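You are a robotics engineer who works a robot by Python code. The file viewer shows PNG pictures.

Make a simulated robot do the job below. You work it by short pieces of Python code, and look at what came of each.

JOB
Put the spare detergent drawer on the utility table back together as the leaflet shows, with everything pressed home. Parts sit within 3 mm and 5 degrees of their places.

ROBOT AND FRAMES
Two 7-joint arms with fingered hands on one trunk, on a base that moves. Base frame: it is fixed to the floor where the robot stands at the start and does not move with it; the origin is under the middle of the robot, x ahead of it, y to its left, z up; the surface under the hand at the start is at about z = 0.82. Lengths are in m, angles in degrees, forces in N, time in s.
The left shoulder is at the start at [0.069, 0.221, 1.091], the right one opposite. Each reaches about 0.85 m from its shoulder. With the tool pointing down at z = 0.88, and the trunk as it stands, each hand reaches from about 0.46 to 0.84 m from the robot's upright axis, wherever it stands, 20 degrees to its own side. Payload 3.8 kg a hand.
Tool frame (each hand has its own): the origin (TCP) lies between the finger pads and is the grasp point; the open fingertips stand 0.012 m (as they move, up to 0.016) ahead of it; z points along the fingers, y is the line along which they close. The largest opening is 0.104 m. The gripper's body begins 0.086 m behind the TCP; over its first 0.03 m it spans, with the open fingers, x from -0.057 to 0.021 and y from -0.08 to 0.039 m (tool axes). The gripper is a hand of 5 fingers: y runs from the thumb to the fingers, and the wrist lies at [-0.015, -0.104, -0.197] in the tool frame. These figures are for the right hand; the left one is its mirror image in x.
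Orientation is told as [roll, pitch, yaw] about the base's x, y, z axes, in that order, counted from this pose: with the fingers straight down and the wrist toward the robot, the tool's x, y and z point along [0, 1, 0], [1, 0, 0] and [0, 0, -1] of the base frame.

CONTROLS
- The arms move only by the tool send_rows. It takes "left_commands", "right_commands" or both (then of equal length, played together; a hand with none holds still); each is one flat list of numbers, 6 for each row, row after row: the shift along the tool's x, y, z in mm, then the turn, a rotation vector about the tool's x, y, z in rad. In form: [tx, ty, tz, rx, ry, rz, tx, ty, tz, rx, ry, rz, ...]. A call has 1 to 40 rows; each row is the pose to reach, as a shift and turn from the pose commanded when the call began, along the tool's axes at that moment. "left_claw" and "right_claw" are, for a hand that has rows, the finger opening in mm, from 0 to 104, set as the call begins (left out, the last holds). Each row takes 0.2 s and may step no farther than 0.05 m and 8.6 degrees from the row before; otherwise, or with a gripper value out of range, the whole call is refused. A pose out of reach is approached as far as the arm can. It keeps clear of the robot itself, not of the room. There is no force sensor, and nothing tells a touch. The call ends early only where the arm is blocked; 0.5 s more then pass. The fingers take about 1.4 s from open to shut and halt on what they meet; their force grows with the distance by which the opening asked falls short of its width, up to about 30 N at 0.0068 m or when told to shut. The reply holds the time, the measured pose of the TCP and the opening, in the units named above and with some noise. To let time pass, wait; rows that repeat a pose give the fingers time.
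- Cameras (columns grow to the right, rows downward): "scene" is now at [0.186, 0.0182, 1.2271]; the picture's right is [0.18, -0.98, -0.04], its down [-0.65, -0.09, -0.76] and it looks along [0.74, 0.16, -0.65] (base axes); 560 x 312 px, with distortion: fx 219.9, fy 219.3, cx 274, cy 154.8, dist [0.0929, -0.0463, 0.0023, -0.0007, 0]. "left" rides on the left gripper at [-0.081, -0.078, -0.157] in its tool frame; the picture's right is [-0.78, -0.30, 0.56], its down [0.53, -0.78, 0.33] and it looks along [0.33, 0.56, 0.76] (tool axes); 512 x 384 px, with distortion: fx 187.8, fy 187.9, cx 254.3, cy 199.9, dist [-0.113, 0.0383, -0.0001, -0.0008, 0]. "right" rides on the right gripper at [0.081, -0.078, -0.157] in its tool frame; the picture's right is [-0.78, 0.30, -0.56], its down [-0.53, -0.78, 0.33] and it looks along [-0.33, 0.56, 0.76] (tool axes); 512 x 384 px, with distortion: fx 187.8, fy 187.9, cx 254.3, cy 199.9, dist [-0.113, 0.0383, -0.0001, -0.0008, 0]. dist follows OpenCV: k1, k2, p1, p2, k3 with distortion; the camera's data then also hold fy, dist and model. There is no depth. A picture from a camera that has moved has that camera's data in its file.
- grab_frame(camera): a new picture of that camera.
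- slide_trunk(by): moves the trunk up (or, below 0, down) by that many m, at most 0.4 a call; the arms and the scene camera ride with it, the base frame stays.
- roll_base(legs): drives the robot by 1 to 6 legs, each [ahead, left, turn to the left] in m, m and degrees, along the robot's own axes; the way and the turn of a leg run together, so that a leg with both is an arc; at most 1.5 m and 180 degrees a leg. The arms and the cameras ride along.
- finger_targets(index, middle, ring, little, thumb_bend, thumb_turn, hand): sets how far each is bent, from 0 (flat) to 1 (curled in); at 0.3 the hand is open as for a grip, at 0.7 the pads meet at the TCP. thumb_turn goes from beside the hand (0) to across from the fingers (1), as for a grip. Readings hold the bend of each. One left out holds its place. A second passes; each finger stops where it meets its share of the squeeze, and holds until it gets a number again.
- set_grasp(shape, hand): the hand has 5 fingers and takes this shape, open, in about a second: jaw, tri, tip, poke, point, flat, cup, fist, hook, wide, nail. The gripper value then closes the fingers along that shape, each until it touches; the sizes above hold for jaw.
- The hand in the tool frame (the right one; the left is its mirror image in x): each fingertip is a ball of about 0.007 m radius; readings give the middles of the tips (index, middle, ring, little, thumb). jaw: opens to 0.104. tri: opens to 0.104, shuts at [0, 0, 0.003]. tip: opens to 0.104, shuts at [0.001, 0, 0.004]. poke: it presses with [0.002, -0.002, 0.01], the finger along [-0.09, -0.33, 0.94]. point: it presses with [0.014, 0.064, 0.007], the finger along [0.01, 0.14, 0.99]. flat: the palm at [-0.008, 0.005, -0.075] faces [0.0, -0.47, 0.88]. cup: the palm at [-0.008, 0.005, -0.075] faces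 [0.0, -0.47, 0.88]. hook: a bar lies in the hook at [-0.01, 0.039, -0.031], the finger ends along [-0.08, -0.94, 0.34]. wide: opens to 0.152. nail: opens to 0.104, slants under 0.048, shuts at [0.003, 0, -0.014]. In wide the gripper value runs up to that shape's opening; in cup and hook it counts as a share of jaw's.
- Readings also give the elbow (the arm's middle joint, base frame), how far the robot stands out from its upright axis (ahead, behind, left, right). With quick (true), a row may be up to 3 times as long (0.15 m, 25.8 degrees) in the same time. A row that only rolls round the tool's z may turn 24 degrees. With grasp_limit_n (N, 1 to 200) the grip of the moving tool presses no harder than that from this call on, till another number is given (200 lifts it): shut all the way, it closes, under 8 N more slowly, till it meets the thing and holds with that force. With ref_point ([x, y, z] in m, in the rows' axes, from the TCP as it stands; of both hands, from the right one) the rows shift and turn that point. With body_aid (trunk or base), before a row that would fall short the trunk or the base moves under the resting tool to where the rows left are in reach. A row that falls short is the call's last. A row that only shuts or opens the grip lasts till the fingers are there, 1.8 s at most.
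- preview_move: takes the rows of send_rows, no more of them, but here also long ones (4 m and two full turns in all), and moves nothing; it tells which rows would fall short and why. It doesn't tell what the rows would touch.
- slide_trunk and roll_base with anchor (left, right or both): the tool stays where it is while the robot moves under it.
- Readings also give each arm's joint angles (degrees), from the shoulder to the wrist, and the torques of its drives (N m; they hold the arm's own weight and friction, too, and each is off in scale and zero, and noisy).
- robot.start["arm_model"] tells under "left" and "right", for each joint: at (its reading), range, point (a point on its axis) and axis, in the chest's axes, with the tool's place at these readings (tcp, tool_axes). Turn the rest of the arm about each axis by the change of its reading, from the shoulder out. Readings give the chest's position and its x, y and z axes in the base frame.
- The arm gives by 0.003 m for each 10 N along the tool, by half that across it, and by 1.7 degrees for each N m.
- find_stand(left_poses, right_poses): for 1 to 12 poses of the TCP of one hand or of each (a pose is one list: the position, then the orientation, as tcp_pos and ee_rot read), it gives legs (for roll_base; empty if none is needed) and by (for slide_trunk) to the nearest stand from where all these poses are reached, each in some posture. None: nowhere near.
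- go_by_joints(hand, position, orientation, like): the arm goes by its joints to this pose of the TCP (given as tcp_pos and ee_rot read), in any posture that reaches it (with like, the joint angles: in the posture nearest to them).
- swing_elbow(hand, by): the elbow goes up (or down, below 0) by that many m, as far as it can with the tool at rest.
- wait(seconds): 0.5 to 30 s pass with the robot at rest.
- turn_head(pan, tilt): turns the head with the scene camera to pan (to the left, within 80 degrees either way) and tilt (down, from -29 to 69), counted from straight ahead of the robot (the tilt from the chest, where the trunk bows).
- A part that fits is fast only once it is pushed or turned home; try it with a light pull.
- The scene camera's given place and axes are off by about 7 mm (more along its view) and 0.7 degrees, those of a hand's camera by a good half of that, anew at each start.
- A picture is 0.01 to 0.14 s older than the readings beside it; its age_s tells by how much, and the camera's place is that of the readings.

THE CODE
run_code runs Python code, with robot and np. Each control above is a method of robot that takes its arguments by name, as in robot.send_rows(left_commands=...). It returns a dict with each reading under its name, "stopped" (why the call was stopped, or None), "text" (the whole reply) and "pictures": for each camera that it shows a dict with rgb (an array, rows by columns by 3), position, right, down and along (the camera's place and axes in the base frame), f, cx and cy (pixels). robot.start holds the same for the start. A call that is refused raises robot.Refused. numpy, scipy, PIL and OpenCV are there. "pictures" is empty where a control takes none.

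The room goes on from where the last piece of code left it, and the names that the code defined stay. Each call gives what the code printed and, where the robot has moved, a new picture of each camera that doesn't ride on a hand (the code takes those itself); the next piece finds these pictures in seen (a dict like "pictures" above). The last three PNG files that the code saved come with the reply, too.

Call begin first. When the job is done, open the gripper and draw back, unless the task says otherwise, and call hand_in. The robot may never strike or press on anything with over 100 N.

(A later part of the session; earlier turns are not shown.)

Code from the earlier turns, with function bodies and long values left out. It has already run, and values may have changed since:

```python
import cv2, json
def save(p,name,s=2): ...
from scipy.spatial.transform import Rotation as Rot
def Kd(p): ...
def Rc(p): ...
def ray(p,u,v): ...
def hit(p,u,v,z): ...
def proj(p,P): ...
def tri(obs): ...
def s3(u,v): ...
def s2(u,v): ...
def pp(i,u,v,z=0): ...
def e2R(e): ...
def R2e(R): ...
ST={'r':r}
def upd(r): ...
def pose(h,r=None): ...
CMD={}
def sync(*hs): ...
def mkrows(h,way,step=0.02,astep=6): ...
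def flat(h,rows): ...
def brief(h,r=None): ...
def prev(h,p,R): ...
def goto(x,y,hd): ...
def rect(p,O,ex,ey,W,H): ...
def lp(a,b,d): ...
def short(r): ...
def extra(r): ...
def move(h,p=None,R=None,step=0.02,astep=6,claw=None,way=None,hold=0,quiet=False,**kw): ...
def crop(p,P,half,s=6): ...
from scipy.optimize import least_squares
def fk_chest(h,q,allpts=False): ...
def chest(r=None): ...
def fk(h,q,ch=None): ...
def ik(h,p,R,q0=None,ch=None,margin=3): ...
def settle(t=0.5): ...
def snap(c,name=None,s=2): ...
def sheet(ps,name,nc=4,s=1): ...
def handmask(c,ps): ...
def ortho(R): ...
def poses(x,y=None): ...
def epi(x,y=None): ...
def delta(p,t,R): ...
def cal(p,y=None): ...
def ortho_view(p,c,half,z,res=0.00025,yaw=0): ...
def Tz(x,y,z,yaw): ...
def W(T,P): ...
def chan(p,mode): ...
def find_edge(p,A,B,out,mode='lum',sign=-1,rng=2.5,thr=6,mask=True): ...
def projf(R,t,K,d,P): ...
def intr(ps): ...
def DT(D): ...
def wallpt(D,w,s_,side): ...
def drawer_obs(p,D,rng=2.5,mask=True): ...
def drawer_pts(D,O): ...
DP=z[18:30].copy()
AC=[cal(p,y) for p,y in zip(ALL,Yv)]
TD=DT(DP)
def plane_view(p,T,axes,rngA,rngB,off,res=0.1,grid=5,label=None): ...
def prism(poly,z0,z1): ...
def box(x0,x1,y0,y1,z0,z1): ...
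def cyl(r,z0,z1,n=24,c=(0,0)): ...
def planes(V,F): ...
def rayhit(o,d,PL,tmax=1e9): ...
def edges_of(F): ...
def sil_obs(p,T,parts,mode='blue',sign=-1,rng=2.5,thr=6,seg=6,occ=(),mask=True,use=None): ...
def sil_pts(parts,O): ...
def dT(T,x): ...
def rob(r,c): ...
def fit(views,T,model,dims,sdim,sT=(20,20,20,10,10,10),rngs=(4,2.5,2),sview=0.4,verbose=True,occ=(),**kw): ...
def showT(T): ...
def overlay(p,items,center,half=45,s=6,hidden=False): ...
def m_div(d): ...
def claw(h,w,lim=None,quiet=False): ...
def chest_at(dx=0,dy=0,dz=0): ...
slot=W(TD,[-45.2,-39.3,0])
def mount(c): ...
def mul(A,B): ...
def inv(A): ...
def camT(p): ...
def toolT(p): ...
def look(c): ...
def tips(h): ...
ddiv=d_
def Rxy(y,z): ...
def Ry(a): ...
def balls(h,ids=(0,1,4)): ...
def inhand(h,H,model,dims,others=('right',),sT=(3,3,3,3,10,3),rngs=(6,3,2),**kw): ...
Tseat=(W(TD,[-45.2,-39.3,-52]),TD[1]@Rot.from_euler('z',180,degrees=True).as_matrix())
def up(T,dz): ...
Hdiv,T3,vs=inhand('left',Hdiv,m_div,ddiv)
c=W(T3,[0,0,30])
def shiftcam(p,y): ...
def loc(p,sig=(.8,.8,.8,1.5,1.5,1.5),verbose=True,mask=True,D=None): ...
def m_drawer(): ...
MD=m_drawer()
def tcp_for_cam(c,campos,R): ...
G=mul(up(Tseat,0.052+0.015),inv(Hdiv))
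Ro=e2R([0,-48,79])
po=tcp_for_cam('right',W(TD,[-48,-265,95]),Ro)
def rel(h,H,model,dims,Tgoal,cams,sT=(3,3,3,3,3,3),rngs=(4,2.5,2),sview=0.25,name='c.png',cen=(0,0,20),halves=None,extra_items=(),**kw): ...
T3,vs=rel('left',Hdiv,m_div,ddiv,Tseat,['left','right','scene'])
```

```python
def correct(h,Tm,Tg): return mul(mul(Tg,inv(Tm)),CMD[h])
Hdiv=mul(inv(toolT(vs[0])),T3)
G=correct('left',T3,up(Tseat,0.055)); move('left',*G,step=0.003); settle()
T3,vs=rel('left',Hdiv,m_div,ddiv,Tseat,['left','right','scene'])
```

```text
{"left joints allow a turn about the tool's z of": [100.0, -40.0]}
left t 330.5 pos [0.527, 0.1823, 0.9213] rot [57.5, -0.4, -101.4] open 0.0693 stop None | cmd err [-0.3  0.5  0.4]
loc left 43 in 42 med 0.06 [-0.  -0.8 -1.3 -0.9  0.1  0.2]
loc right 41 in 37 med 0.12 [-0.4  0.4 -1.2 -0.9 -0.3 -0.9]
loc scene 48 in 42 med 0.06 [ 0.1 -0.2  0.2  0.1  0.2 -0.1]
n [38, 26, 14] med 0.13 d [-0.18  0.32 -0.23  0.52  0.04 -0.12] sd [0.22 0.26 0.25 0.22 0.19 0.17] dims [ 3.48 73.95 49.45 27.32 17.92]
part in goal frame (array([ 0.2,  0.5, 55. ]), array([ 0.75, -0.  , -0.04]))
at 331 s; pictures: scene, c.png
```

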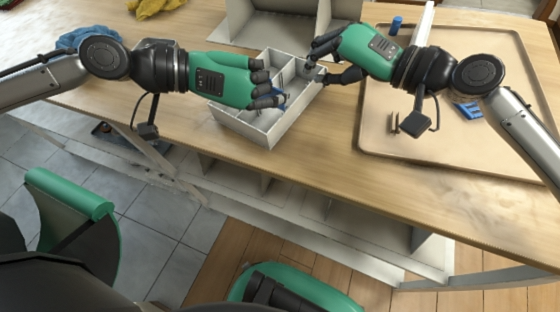

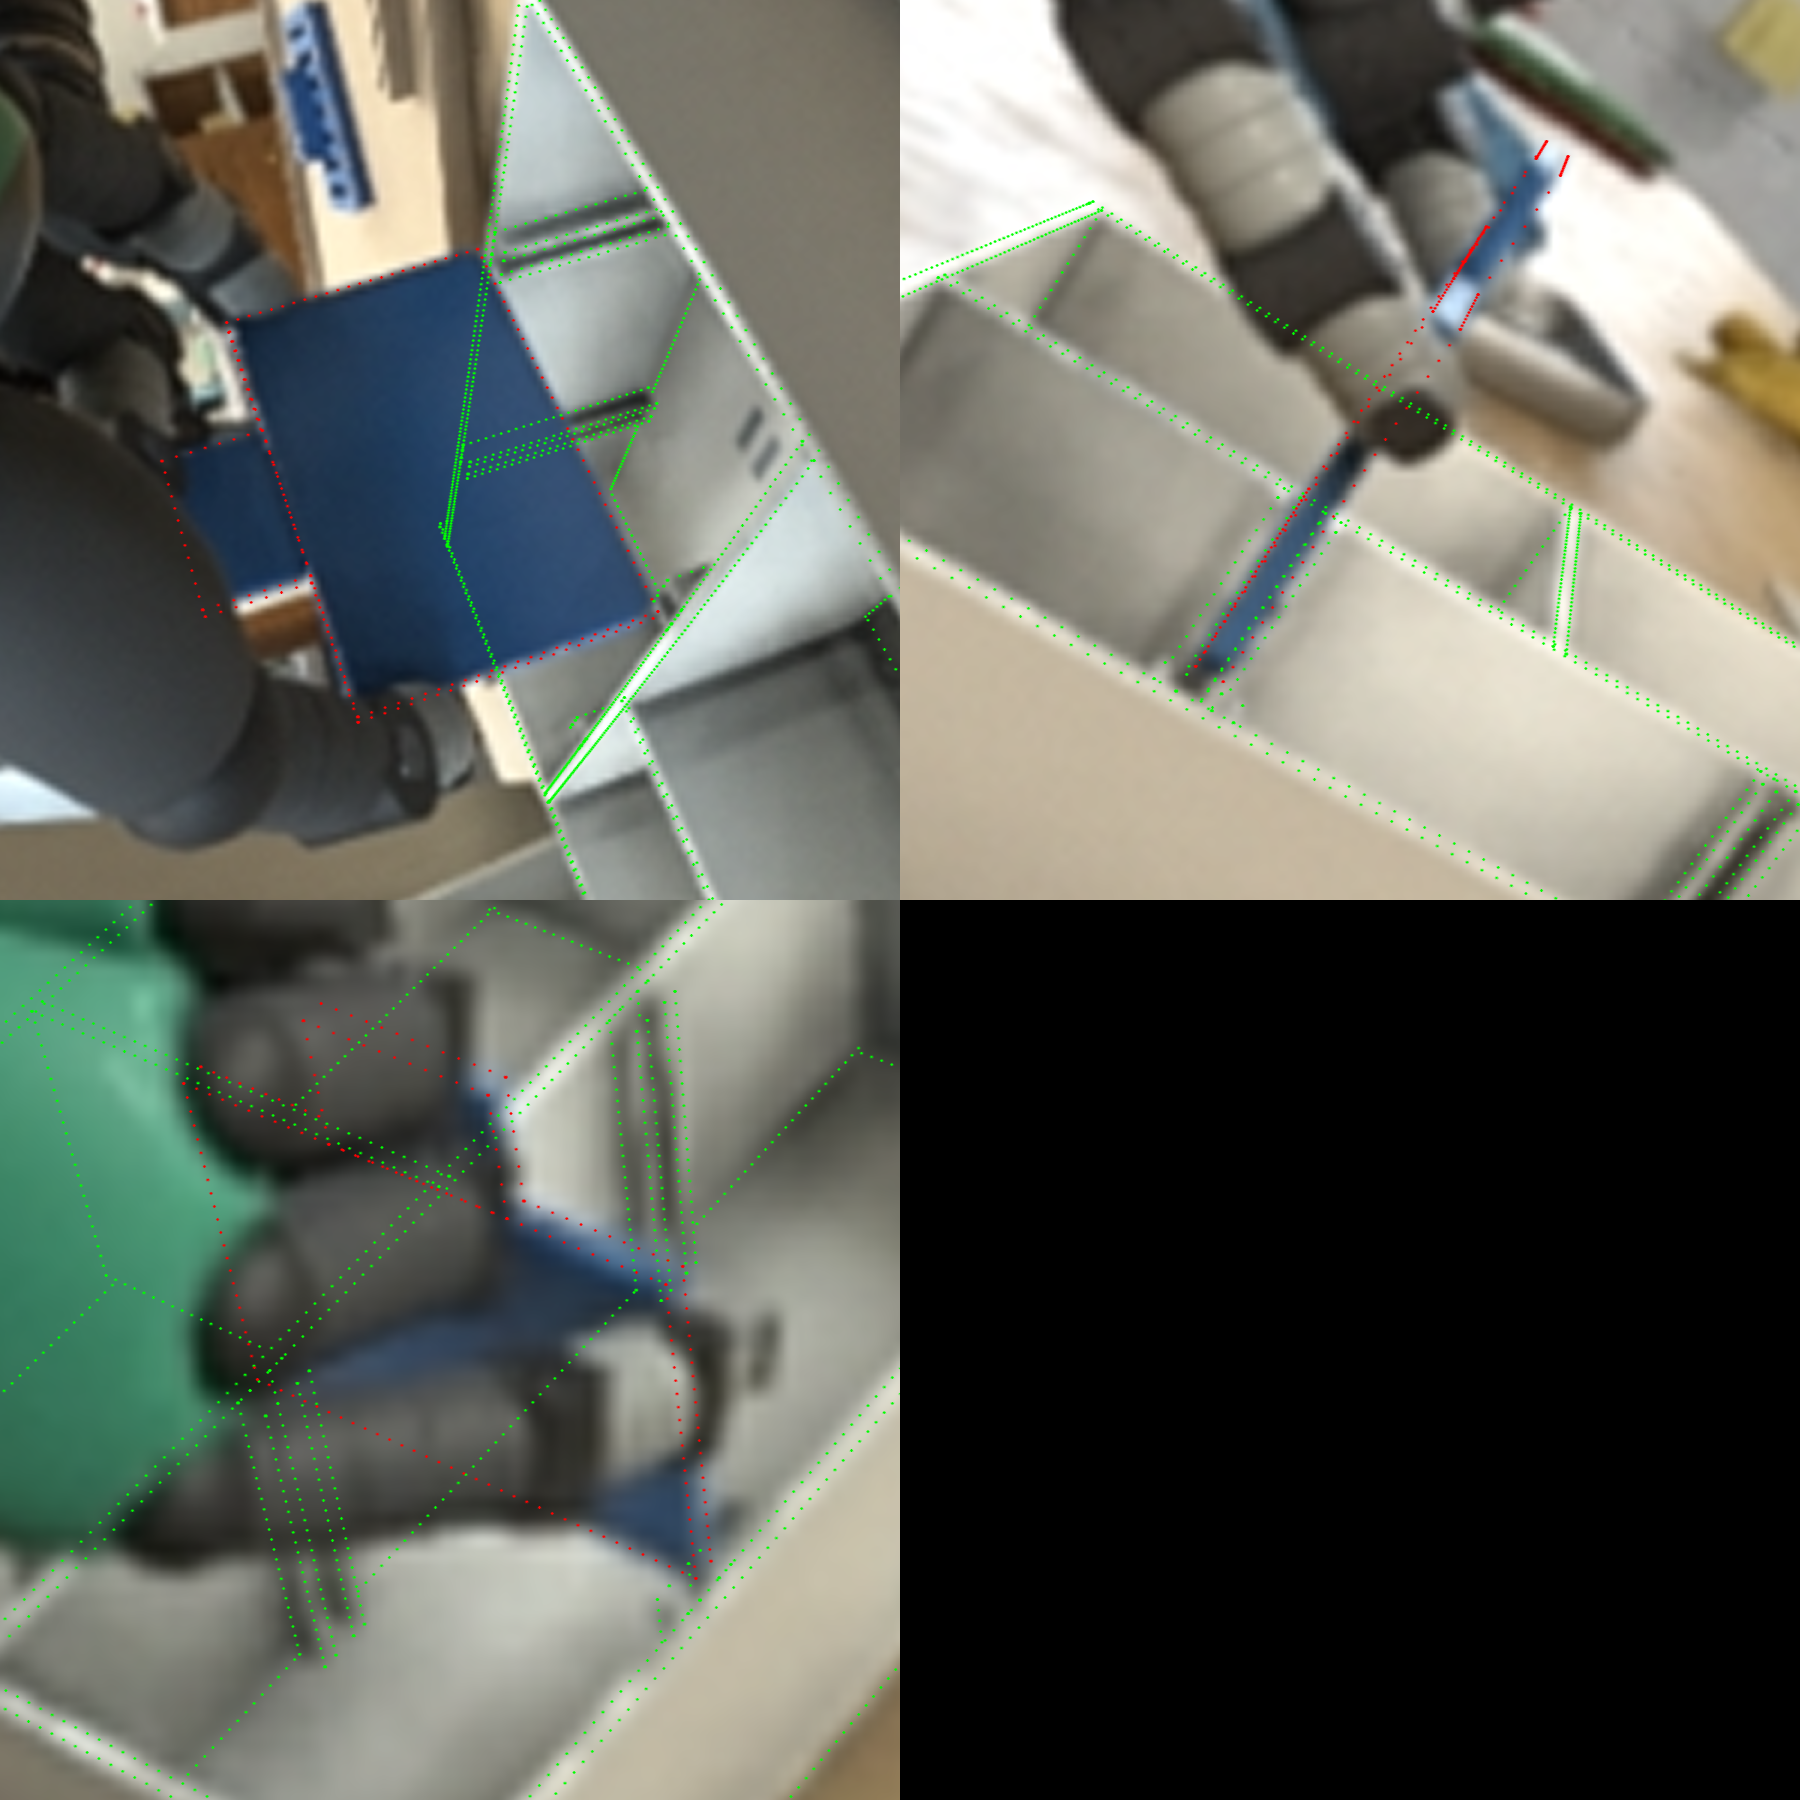

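```python
Tc=dT(T3,np.array([0,-0.2,0,-0.35,0,0]))
G=correct('left',Tc,up(Tseat,0.042)); move('left',*G,step=0.0015); settle()
T3,vs=rel('left',Hdiv,m_div,ddiv,Tseat,['left','right','scene'],occ=[(V_*[-1,-1,1]+[-45.2,-39.3,52-42],F_) for V_,F_ in MD[:4]])
print(showT(mul(inv(toolT(vs[0])),T3)),showT(Hdiv),ST['r']['left_opening'])
```

```text
{"left joints allow a turn about the tool's z of": [100.0, -40.0]}
left t 333.0 pos [0.5276, 0.1802, 0.9079] rot [57.7, 0.3, -101.4] open 0.0692 stop None | cmd err [ 0.1 -1.6  0.1]
loc left 39 in 34 med 0.07 [ 0.3 -0.9 -2.4 -0.7  1.5  0.2]
loc right 41 in 33 med 0.11 [-0.4  0.4 -1.1 -1.1 -0.2 -0.4]
loc scene 50 in 39 med 0.06 [ 0.1 -0.2  0.   0.1  0.   0.3]
n [31, 22, 12] med 0.15 d [ 0.01 -0.1   0.02  0.13 -0.22 -0.04] sd [0.23 0.29 0.25 0.22 0.18 0.18] dims [ 3.48 73.95 49.45 27.32 17.92]
part in goal frame (array([-0.1, -0.5, 42.6]), array([-0.36, -0.05, -0.02]))
(array([-34.7,  -0.2,  26.2]), array([179.57,  57.7 , 179.51])) (array([-34.7,  -0.1,  26.3]), array([179.37,  57.49, 179.43])) 0.0692
at 334 s; pictures: scene, c.png
```

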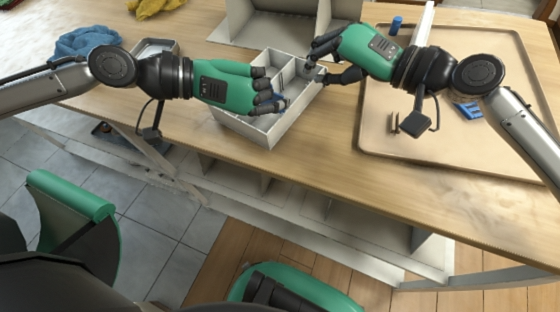

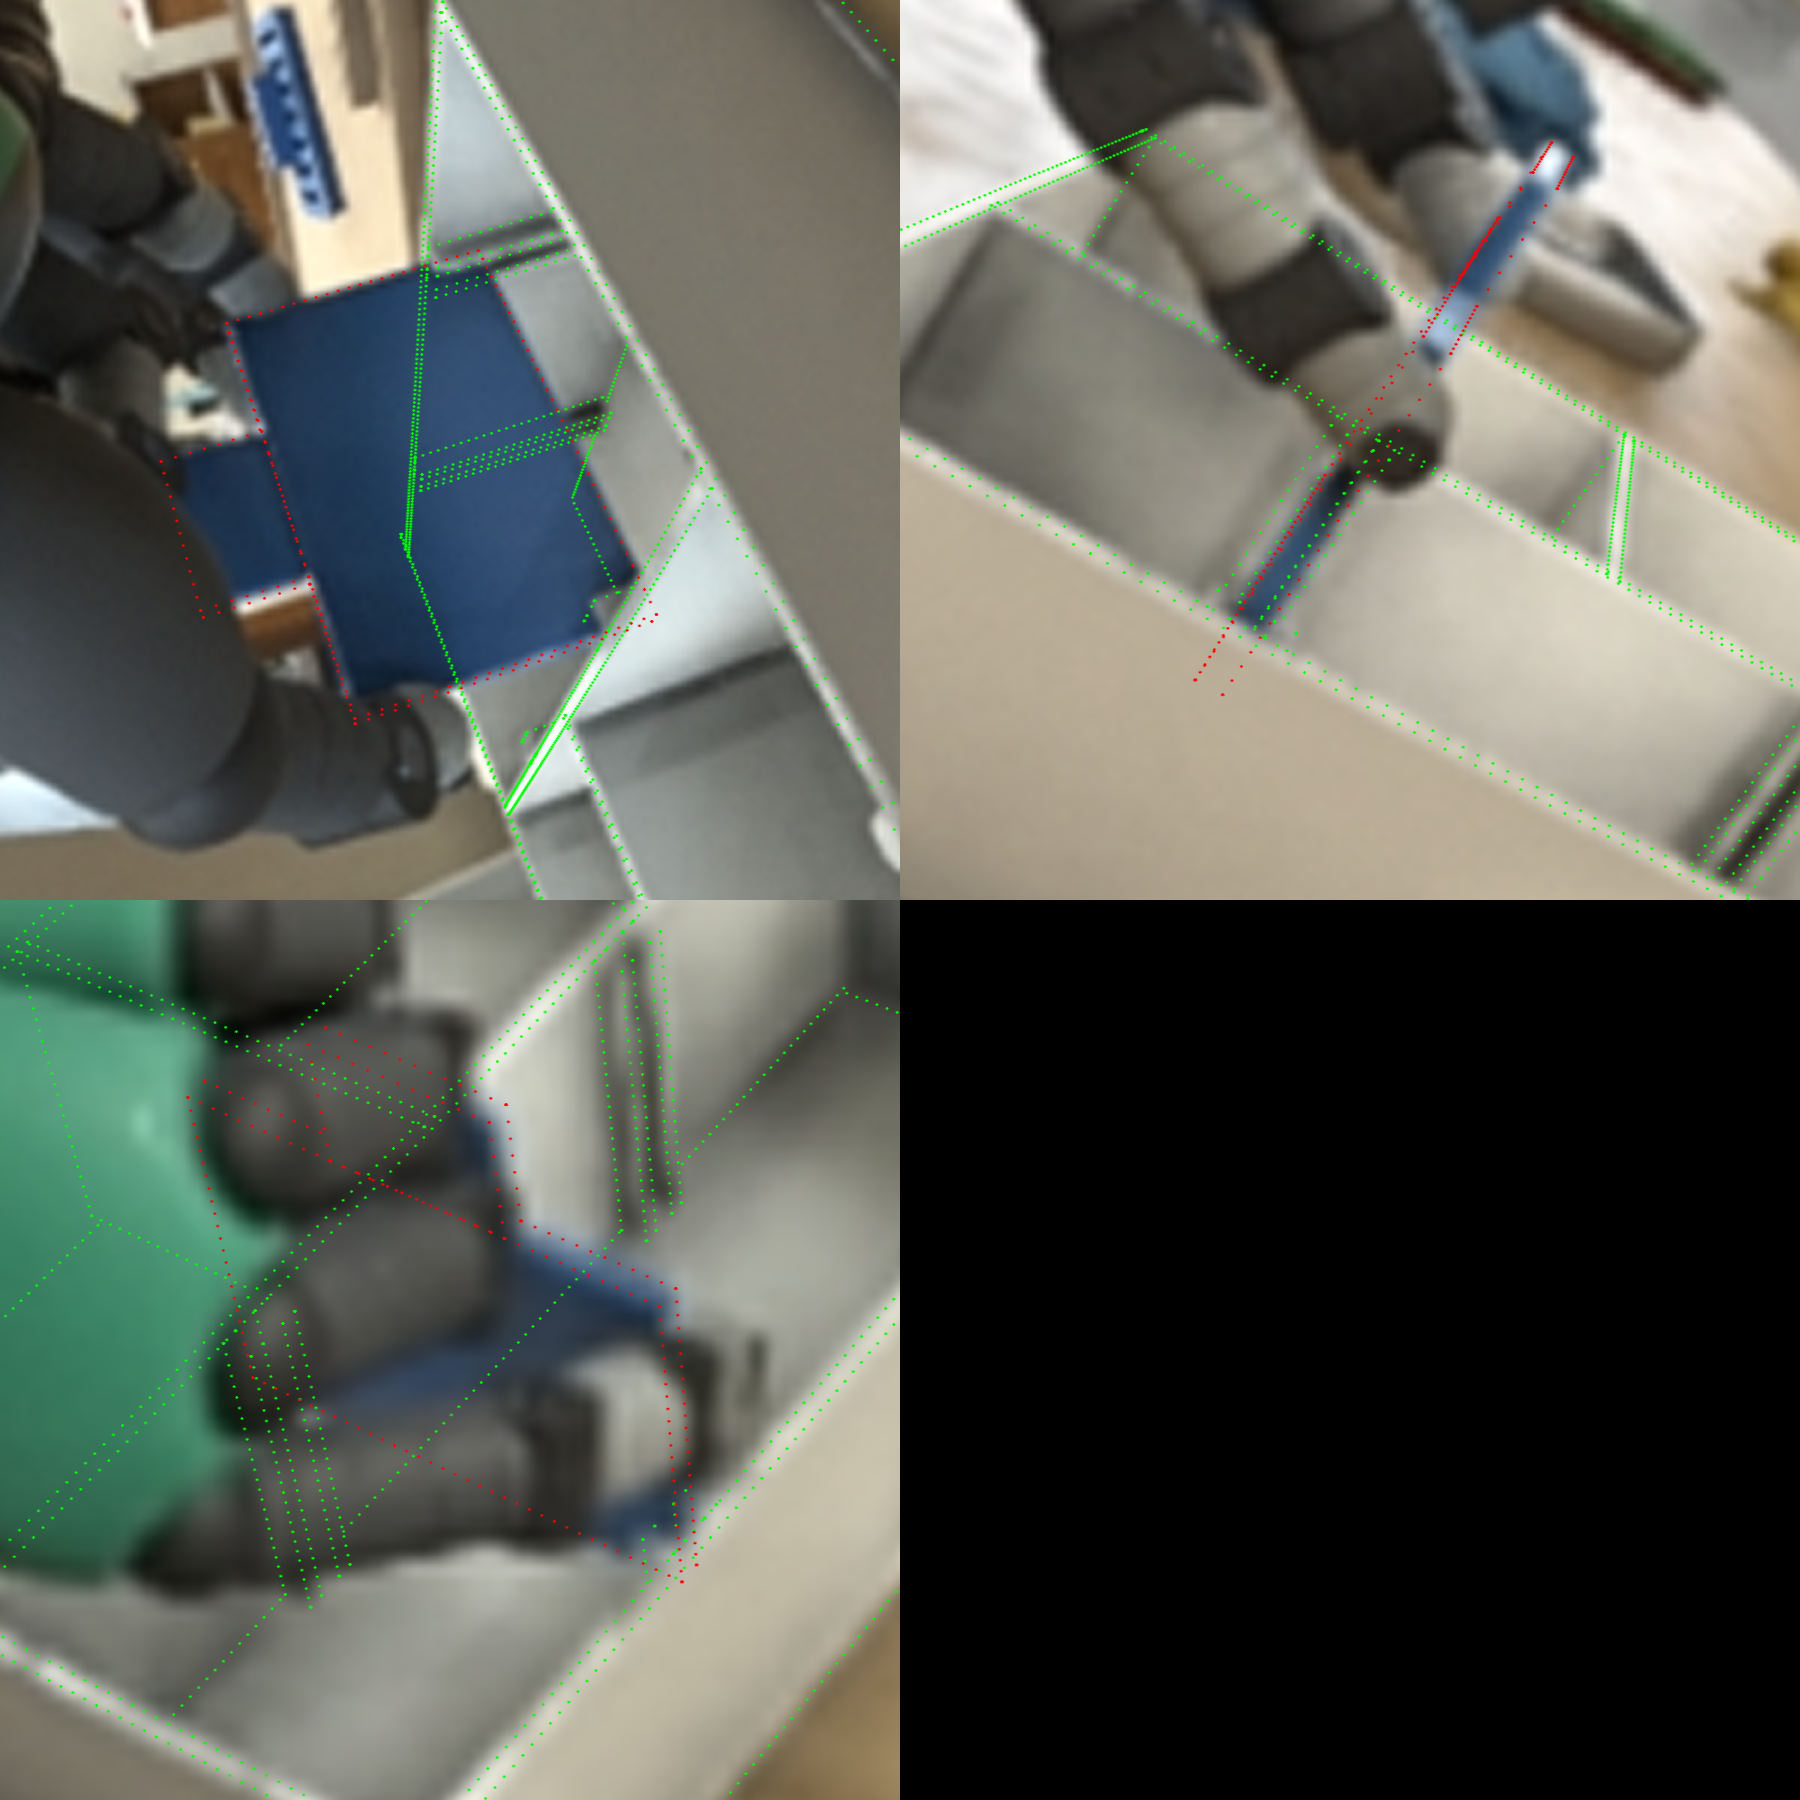

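```python
def dr_in(T): 
    X=mul(inv(T),TD); return [(X[0]*1000+V_@X[1].T,F_) for V_,F_ in MD]
move('left',G[0]+[0,0,-0.021],G[1],step=0.002); settle()
T3,vs=rel('left',Hdiv,m_div,ddiv,Tseat,['left','right'],occ=dr_in(up(Tseat,0.021))[:4])
claw('left',80); claw('left',88,quiet=True)
pr=look('right'); p=look('left')
sheet([overlay(v,[(Tseat,m_div(ddiv),(255,0,0))],W(Tseat,[0,0,50]),75,6) for v in (p,pr)],'c.png',2)
```

```text
{"left joints allow a turn about the tool's z of": [100.0, -30.0]}
left t 336.1 pos [0.5271, 0.1815, 0.8877] rot [57.7, 0.3, -101.4] open 0.0692 stop None | cmd err [-0.4 -0.3  0.9]
loc left 25 in 20 med 0.07 [ 0.2 -0.8 -1.  -0.2  0.6 -0.2]
loc right 36 in 30 med 0.12 [-0.3  0.6 -1.1 -0.8 -0.   0.1]
n [14, 17] med 0.1 d [-0.23 -0.65 -0.21 -0.25  0.38  0.38] sd [0.54 0.42 0.24 0.24 0.57 0.27] dims [ 3.48 73.95 49.45 27.32 17.92]
part in goal frame (array([-0.6, -0.5, 21.2]), array([-0.72,  0.6 ,  0.35]))
tip 80 0.0778 [0.39, 0.93, 0.95, 0.96, 0.4, 0.98] [[0.4, 46.1, 4.0], [8.2, -3.8, -48.0], [25.6, -6.4, -55.0], [36.1, -7.9, -62.4], [-0.4, -48.1, 2.3]]
at 340 s; pictures: scene, c.png
```

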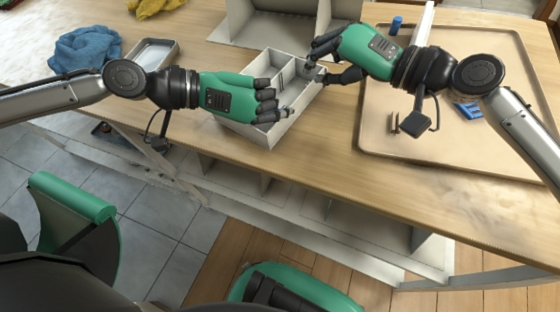

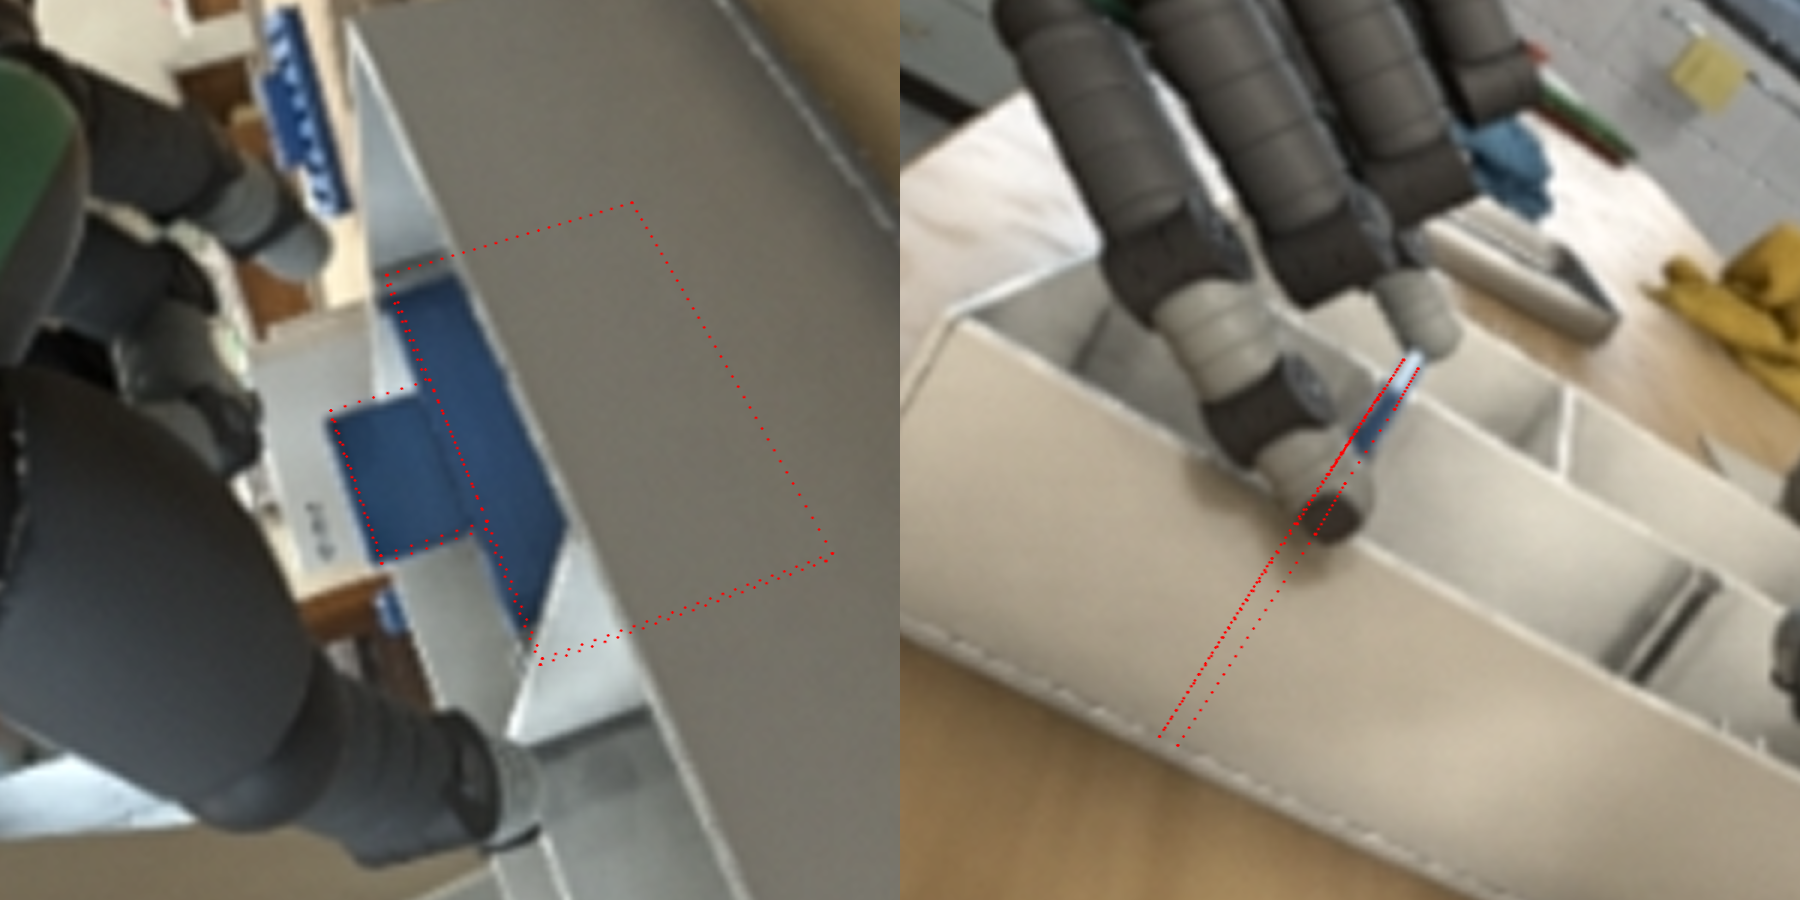

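```python
move('left',CMD['left'][0]+[0.005,0,0.045],step=0.008)
Rp=e2R([0,0,-101])
move('left',[*slot[:2],0.96],Rp,step=0.015,astep=5); print(ST['r']['left_elbow'],ST['r']['left_joint angles'])
upd(robot.set_grasp(shape='poke',hand='left')); settle(); print(ST['r']['left_fingertips'],ST['r']['left_bend'])
def meas(T0,model,dims,Tgoal,cams,sT=(3,3,5,3,3,3),occ=None,cen=(0,0,40),halves=None,rngs=(4,2.5,2),name='c.png',more=(),items=(),**kw):
    vs=[loc(look(c)) for c in cams]
    T,_=fit(vs+list(more),T0,model,dims,[.01]*len(dims),sT=sT,mask=False,rngs=rngs,sview=0.25,occ=dr_in(T0) if occ is None else occ,**kw)
    print('part in goal frame',showT(mul(inv(Tgoal),T)))
    c=W(T,cen); ims=[]
    for i,v in enumerate(vs):
        hf={'scene':30}.get(v['cam'],50) if halves is None else halves[i]
        ims.append(cv2.resize(overlay(v,[(TD,MD[:6],(0,255,0)),(T,model(dims),(255,0,0))]+list(items),c,hf,int(round(330/hf))),(660,660)))
    sheet(ims,name,3)
    return T,vs
T3,vs=meas(Tseat,m_div,ddiv,Tseat,['left','right','scene'])
```

```text
{"left joints allow a turn about the tool's z of": [110.0, -40.0]}
left t 341.3 pos [0.5306, 0.1824, 0.9333] rot [57.7, 0.3, -101.4] open 0.0862 stop None | cmd err [-1.9  0.6  1.5]
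{"left joints allow a turn about the tool's z of": [120.0, -230.0]}
left t 344.5 pos [0.5289, 0.1816, 0.9611] rot [-0.1, 0.0, -100.6] open 0.0862 stop None | cmd err [-0.5 -0.1  1.1]
[0.2868, 0.4561, 1.1359] [122.2, 67.9, -103.7, 106.5, 132.3, -76.7, -66.1]
[[-0.0016, 0.0021, 0.0036], [0.0091, -0.0042, -0.0473], [0.0258, -0.0062, -0.0552], [0.0378, -0.0078, -0.062], [-0.0073, -0.0032, -0.041]] [0.71, 0.93, 0.95, 0.96, 1.0, 1.0]
loc left 43 in 43 med 0.05 [ 0.5  0.3 -0.5 -1.   0.2 -0.4]
loc right 45 in 40 med 0.13 [-0.4  0.4 -1.2 -1.  -0.4 -0.9]
loc scene 61 in 57 med 0.06 [ 0.1 -0.  -0.1  0.2  0.2 -0.1]
n [20, 14, 17] med 0.11 d [-0.42 -0.9   1.34 -0.66  0.13  0.42] sd [0.25 1.25 0.39 1.19 0.2  0.46] dims [ 3.48 73.95 49.45 27.32 17.92]
part in goal frame (array([-0.4, -0.9,  1.3]), array([-0.66,  0.14,  0.42]))
at 347 s; pictures: scene, c.png
```

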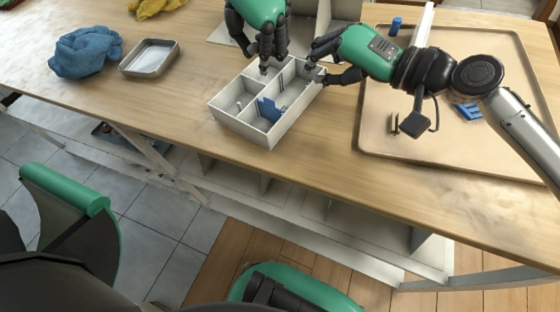

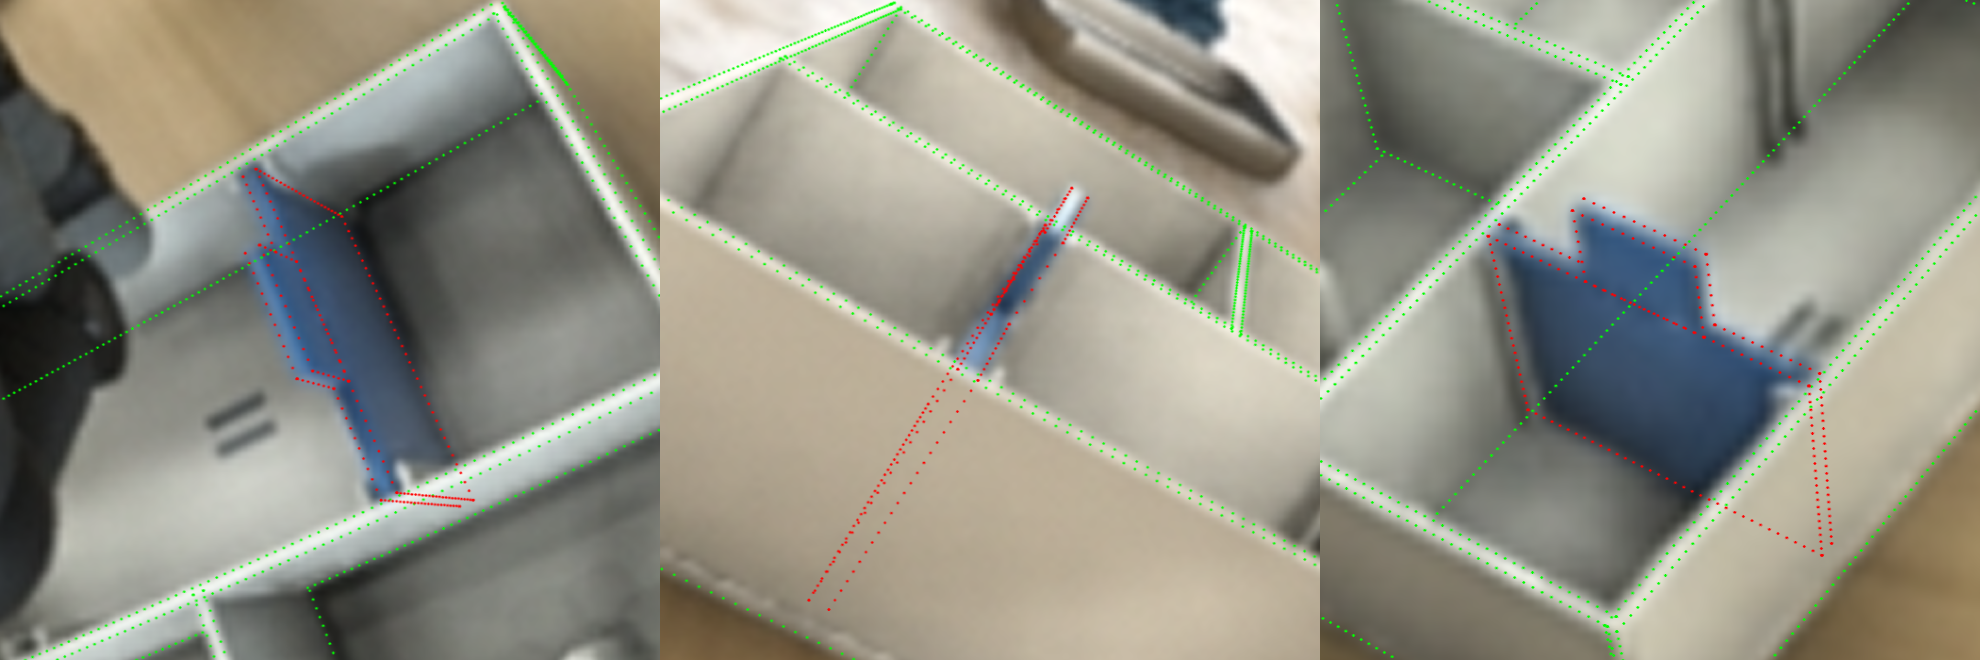

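```python
def jac(h,q):
    p0,R0_,_=fk(h,q); J=np.zeros((6,7))
    for i in range(7):
        q2=np.array(q,float); q2[i]+=0.01; p1,R1_,_=fk(h,q2)
        J[:3,i]=(p1-p0)/np.radians(0.01); J[3:,i]=Rot.from_matrix(R1_@R0_.T).as_rotvec()/np.radians(0.01)
    return J
def torq(h,n=2):
    t=[]
    for i in range(n): settle(0.5); t.append(ST['r'][h+'_joint torques'])
    return np.mean(t,0)
def force(h,t0,t1):
    J=jac(h,ST['r'][h+'_joint angles'])[:3]; w=np.array([1,1,1,1,3,3,3.])
    return np.linalg.lstsq((J*w).T,(t1-t0)*w,rcond=None)[0]
# floor height from the printed marks
def blob(p,P,r=5):
    u,v=proj(p,P)[0]; g=chan(p,'lum'); x0,y0=int(round(u)),int(round(v)); s_=g[y0-r:y0+r+1,x0-r:x0+r+1]
    w=np.clip(np.median(s_)-s_-8,0,None); yy,xx=np.mgrid[-r:r+1,-r:r+1]; return x0+(w*xx).sum()/w.sum(),y0+(w*yy).sum()/w.sum()
P0=W(TD,[0,-39.3,-51]); X,e=tri([(AC[i],*blob(AC[i],P0,11)) for i in (0,1,2,3,4,5,15,16,17,18,19)]); print(TD[1].T@(X-TD[0])*1000,e)
top=W(T3,[0,0,67.4]); print(top)
tipo=np.array([-0.0016,0.0021,0.0104])
g=top-Rp@tipo
move('left',g+[0,0,0.006],Rp,step=0.01); move('left',g+[0,0,0.003],Rp,step=0.002); t0=torq('left',3)
pr=loc(look('right')); p=loc(look('left')); print(showT(mul(inv(Tseat),toolT(p))),ST['r']['left_fingertips'][0])
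sheet([overlay(v,[(T3,m_div(ddiv),(255,0,0))],top,40,11) for v in (p,pr)],'c.png',2)
```

```text
[  0.6914 -45.5921 -49.4727] [array([ 0.3, -0. ]), array([ 0.4, -0.5]), array([-0.5,  0.9]), array([0.6, 1.8]), array([ 0.4, -1.4]), array([ 0.8, -0.2]), array([1.2, 2.3]), array([ 0.8, -1.4]), array([ 1.5, -1. ]), array([-1. ,  0.3]), array([0.1, 0.8])]
[0.5297 0.1818 0.8913]
{"left joints allow a turn about the tool's z of": [130.0, -220.0]}
left t 348.1 pos [0.5306, 0.184, 0.9064] rot [-0.1, 0.0, -100.6] open 0.0 stop None | cmd err [-1.1  0.5 -1.3]
{"left joints allow a turn about the tool's z of": [130.0, -220.0]}
left t 349.0 pos [0.5311, 0.1829, 0.9058] rot [-0.1, 0.0, -100.6] open 0.0 stop None | cmd err [-0.6 -0.6  1.1]
loc right 43 in 36 med 0.16 [-0.3  0.4 -1.2 -1.5 -0.3 -0.9]
loc left 36 in 36 med 0.05 [ 0.6 -0.1  0.2  0.1 -0.3  0.5]
(array([-1.1, -2. , 82.9]), array([-179.98,    0.09, -179.65])) [-0.0016, 0.0021, 0.0036]
at 350 s; pictures: scene, c.png
```

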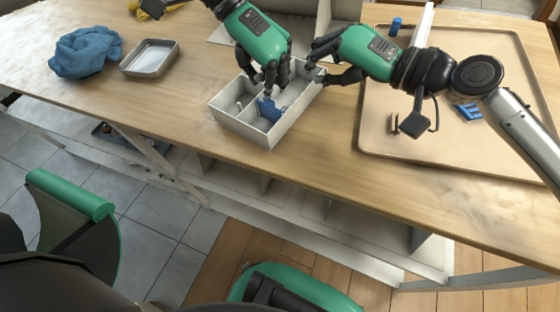

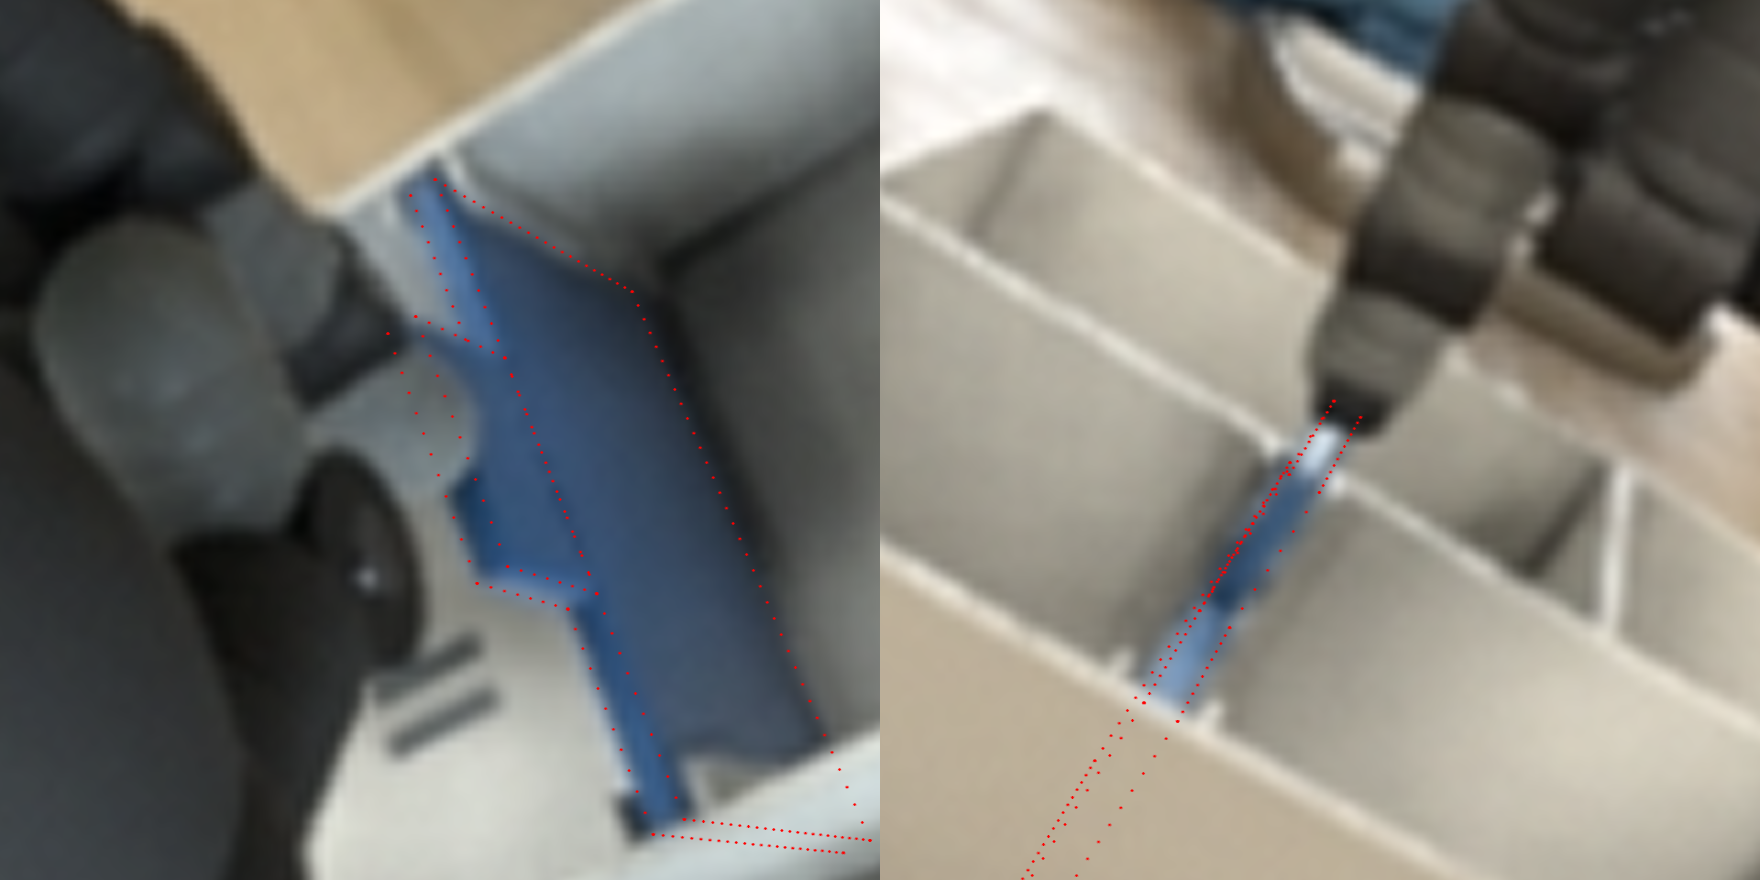

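```python
def press(h,g,R,depths,t0,fmax=20,finger=0):
    for d in depths:
        move(h,g+[0,0,-d*1e-3],R,step=0.001,quiet=True); t1=torq(h); F=force(h,t0,t1)
        print(d,'lag',np.round((pose(h)[0]-CMD[h][0])*1000,1),'F',np.round(F,1),'tip',np.round(np.array(ST['r'][h+'_fingertips'][finger])*1000,1))
        if np.linalg.norm(F)>fmax: break
press('left',g,Rp,[0,2,4,6,8,10],t0)
pr=loc(look('right')); p=loc(look('left'))
sheet([overlay(v,[(T3,m_div(ddiv),(255,0,0))],top,40,11) for v in (p,pr)],'c.png',2)
```

```text
0 lag [-0.5  2.1  1. ] F [ 0.3  0.3 -1.3] tip [-3.1  0.4  2.9]
2 lag [-1.1 -0.2  3.1] F [ 0.6 -0.6 -5.3] tip [-2.4  0.3  3.7]
4 lag [-0.6  0.3  4.7] F [ 1.  -0.9 -8.2] tip [-1.9  0.   3.2]
6 lag [-0.1 -1.2  6.3] F [  0.1  -1.2 -13.5] tip [-1.9  0.   3.2]
8 lag [-0.7 -0.8  7.3] F [  0.7  -1.2 -17.3] tip [-2.5  0.5  3. ]
10 lag [-0.7 -1.3  5.5] F [  1.5   2.3 -11.6] tip [ -4.1 -10.2  -1.9]
loc right 42 in 33 med 0.14 [-0.2  0.8 -0.8 -2.1 -0.4 -0.5]
loc left 34 in 34 med 0.11 [ 0.6 -0.5 -0.4  0.1  0.1 -0.1]
at 362 s; pictures: scene, c.png
```

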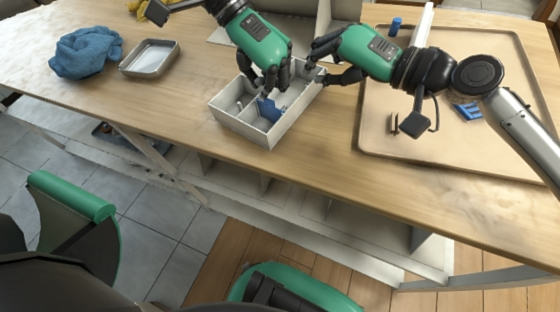

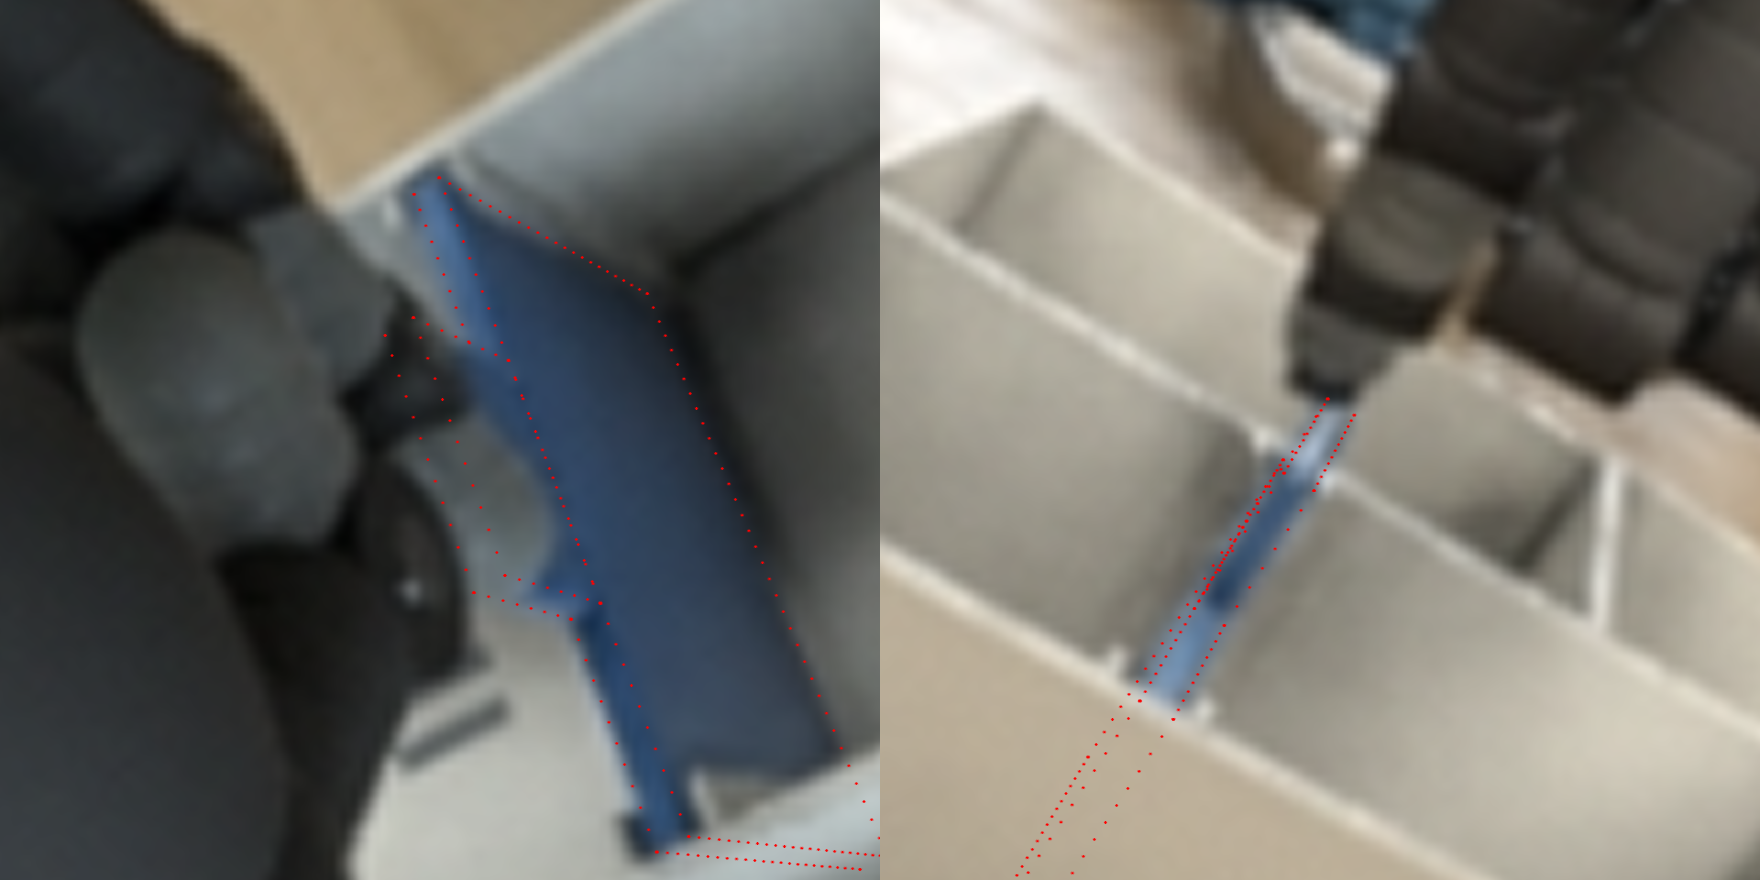

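```python
move('left',g+[0,0,0.006],Rp,step=0.003); move('left',g+[0,0,0.05],Rp,step=0.012); settle()
T3,vs=meas(Tseat,m_div,ddiv,Tseat,['left','right','scene'],sT=(3,3,5,.5,.5,.5))
def ncc_depth(views,T,ua,va,zs,res=0.25):
    out=[]
    for z in zs:
        ims=[plane_view(v,T,(0,1),ua,va,z,res,0).astype(np.float32).mean(2) for v in views]
        ims=[i-cv2.GaussianBlur(i,(0,0),12) for i in ims]; ims=[(i-i.mean())/i.std() for i in ims]
        out.append(np.mean(ims,0).var())
    return np.round(out,3)
zs=np.arange(-55,-47.9,0.5); print(zs); print(ncc_depth([AC[i] for i in (0,1,2,3,4,5,15,16,17,18,19)],TD,(-13,13),(-51,-28),zs))
sheet([plane_view(AC[i],TD,(0,1),(-75,15),(-60,60),-51.5,0.2,5,i) for i in (1,2,4,5,16,18,19,0)],'c2.png',4)
```

```text
{"left joints allow a turn about the tool's z of": [130.0, -220.0]}
left t 363.2 pos [0.5305, 0.1855, 0.9073] rot [0.0, 0.0, -100.6] open 0.0 stop None | cmd err [-1.2  2.  -0.4]
{"left joints allow a turn about the tool's z of": [120.0, -230.0]}
left t 364.4 pos [0.531, 0.1852, 0.954] rot [0.1, 0.0, -100.6] open 0.0 stop None | cmd err [-0.7  1.7  2.3]
loc left 42 in 42 med 0.05 [ 0.8 -0.4  0.1  0.   0.2  0.2]
loc right 44 in 38 med 0.08 [-0.   0.5 -0.7 -1.5 -0.1 -0.9]
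loc scene 61 in 57 med 0.05 [ 0.2 -0.  -0.   0.1  0.2 -0.3]
n [19, 13, 17] med 0.14 d [-0.44  0.68  1.52 -0.01  0.07  0.09] sd [0.25 0.6  0.38 0.46 0.19 0.3 ] dims [ 3.48 73.95 49.45 27.32 17.92]
part in goal frame (array([-0.4,  0.7,  1.5]), array([-0.01,  0.07,  0.09]))
[-55.  -54.5 -54.  -53.5 -53.  -52.5 -52.  -51.5 -51.  -50.5 -50.  -49.5 -49.  -48.5 -48. ]
[0.28  0.345 0.423 0.511 0.605 0.7   0.79  0.868 0.929 0.967 0.98  0.966 0.926 0.863 0.783]
at 365 s; pictures: scene, c.png, c2.png
```

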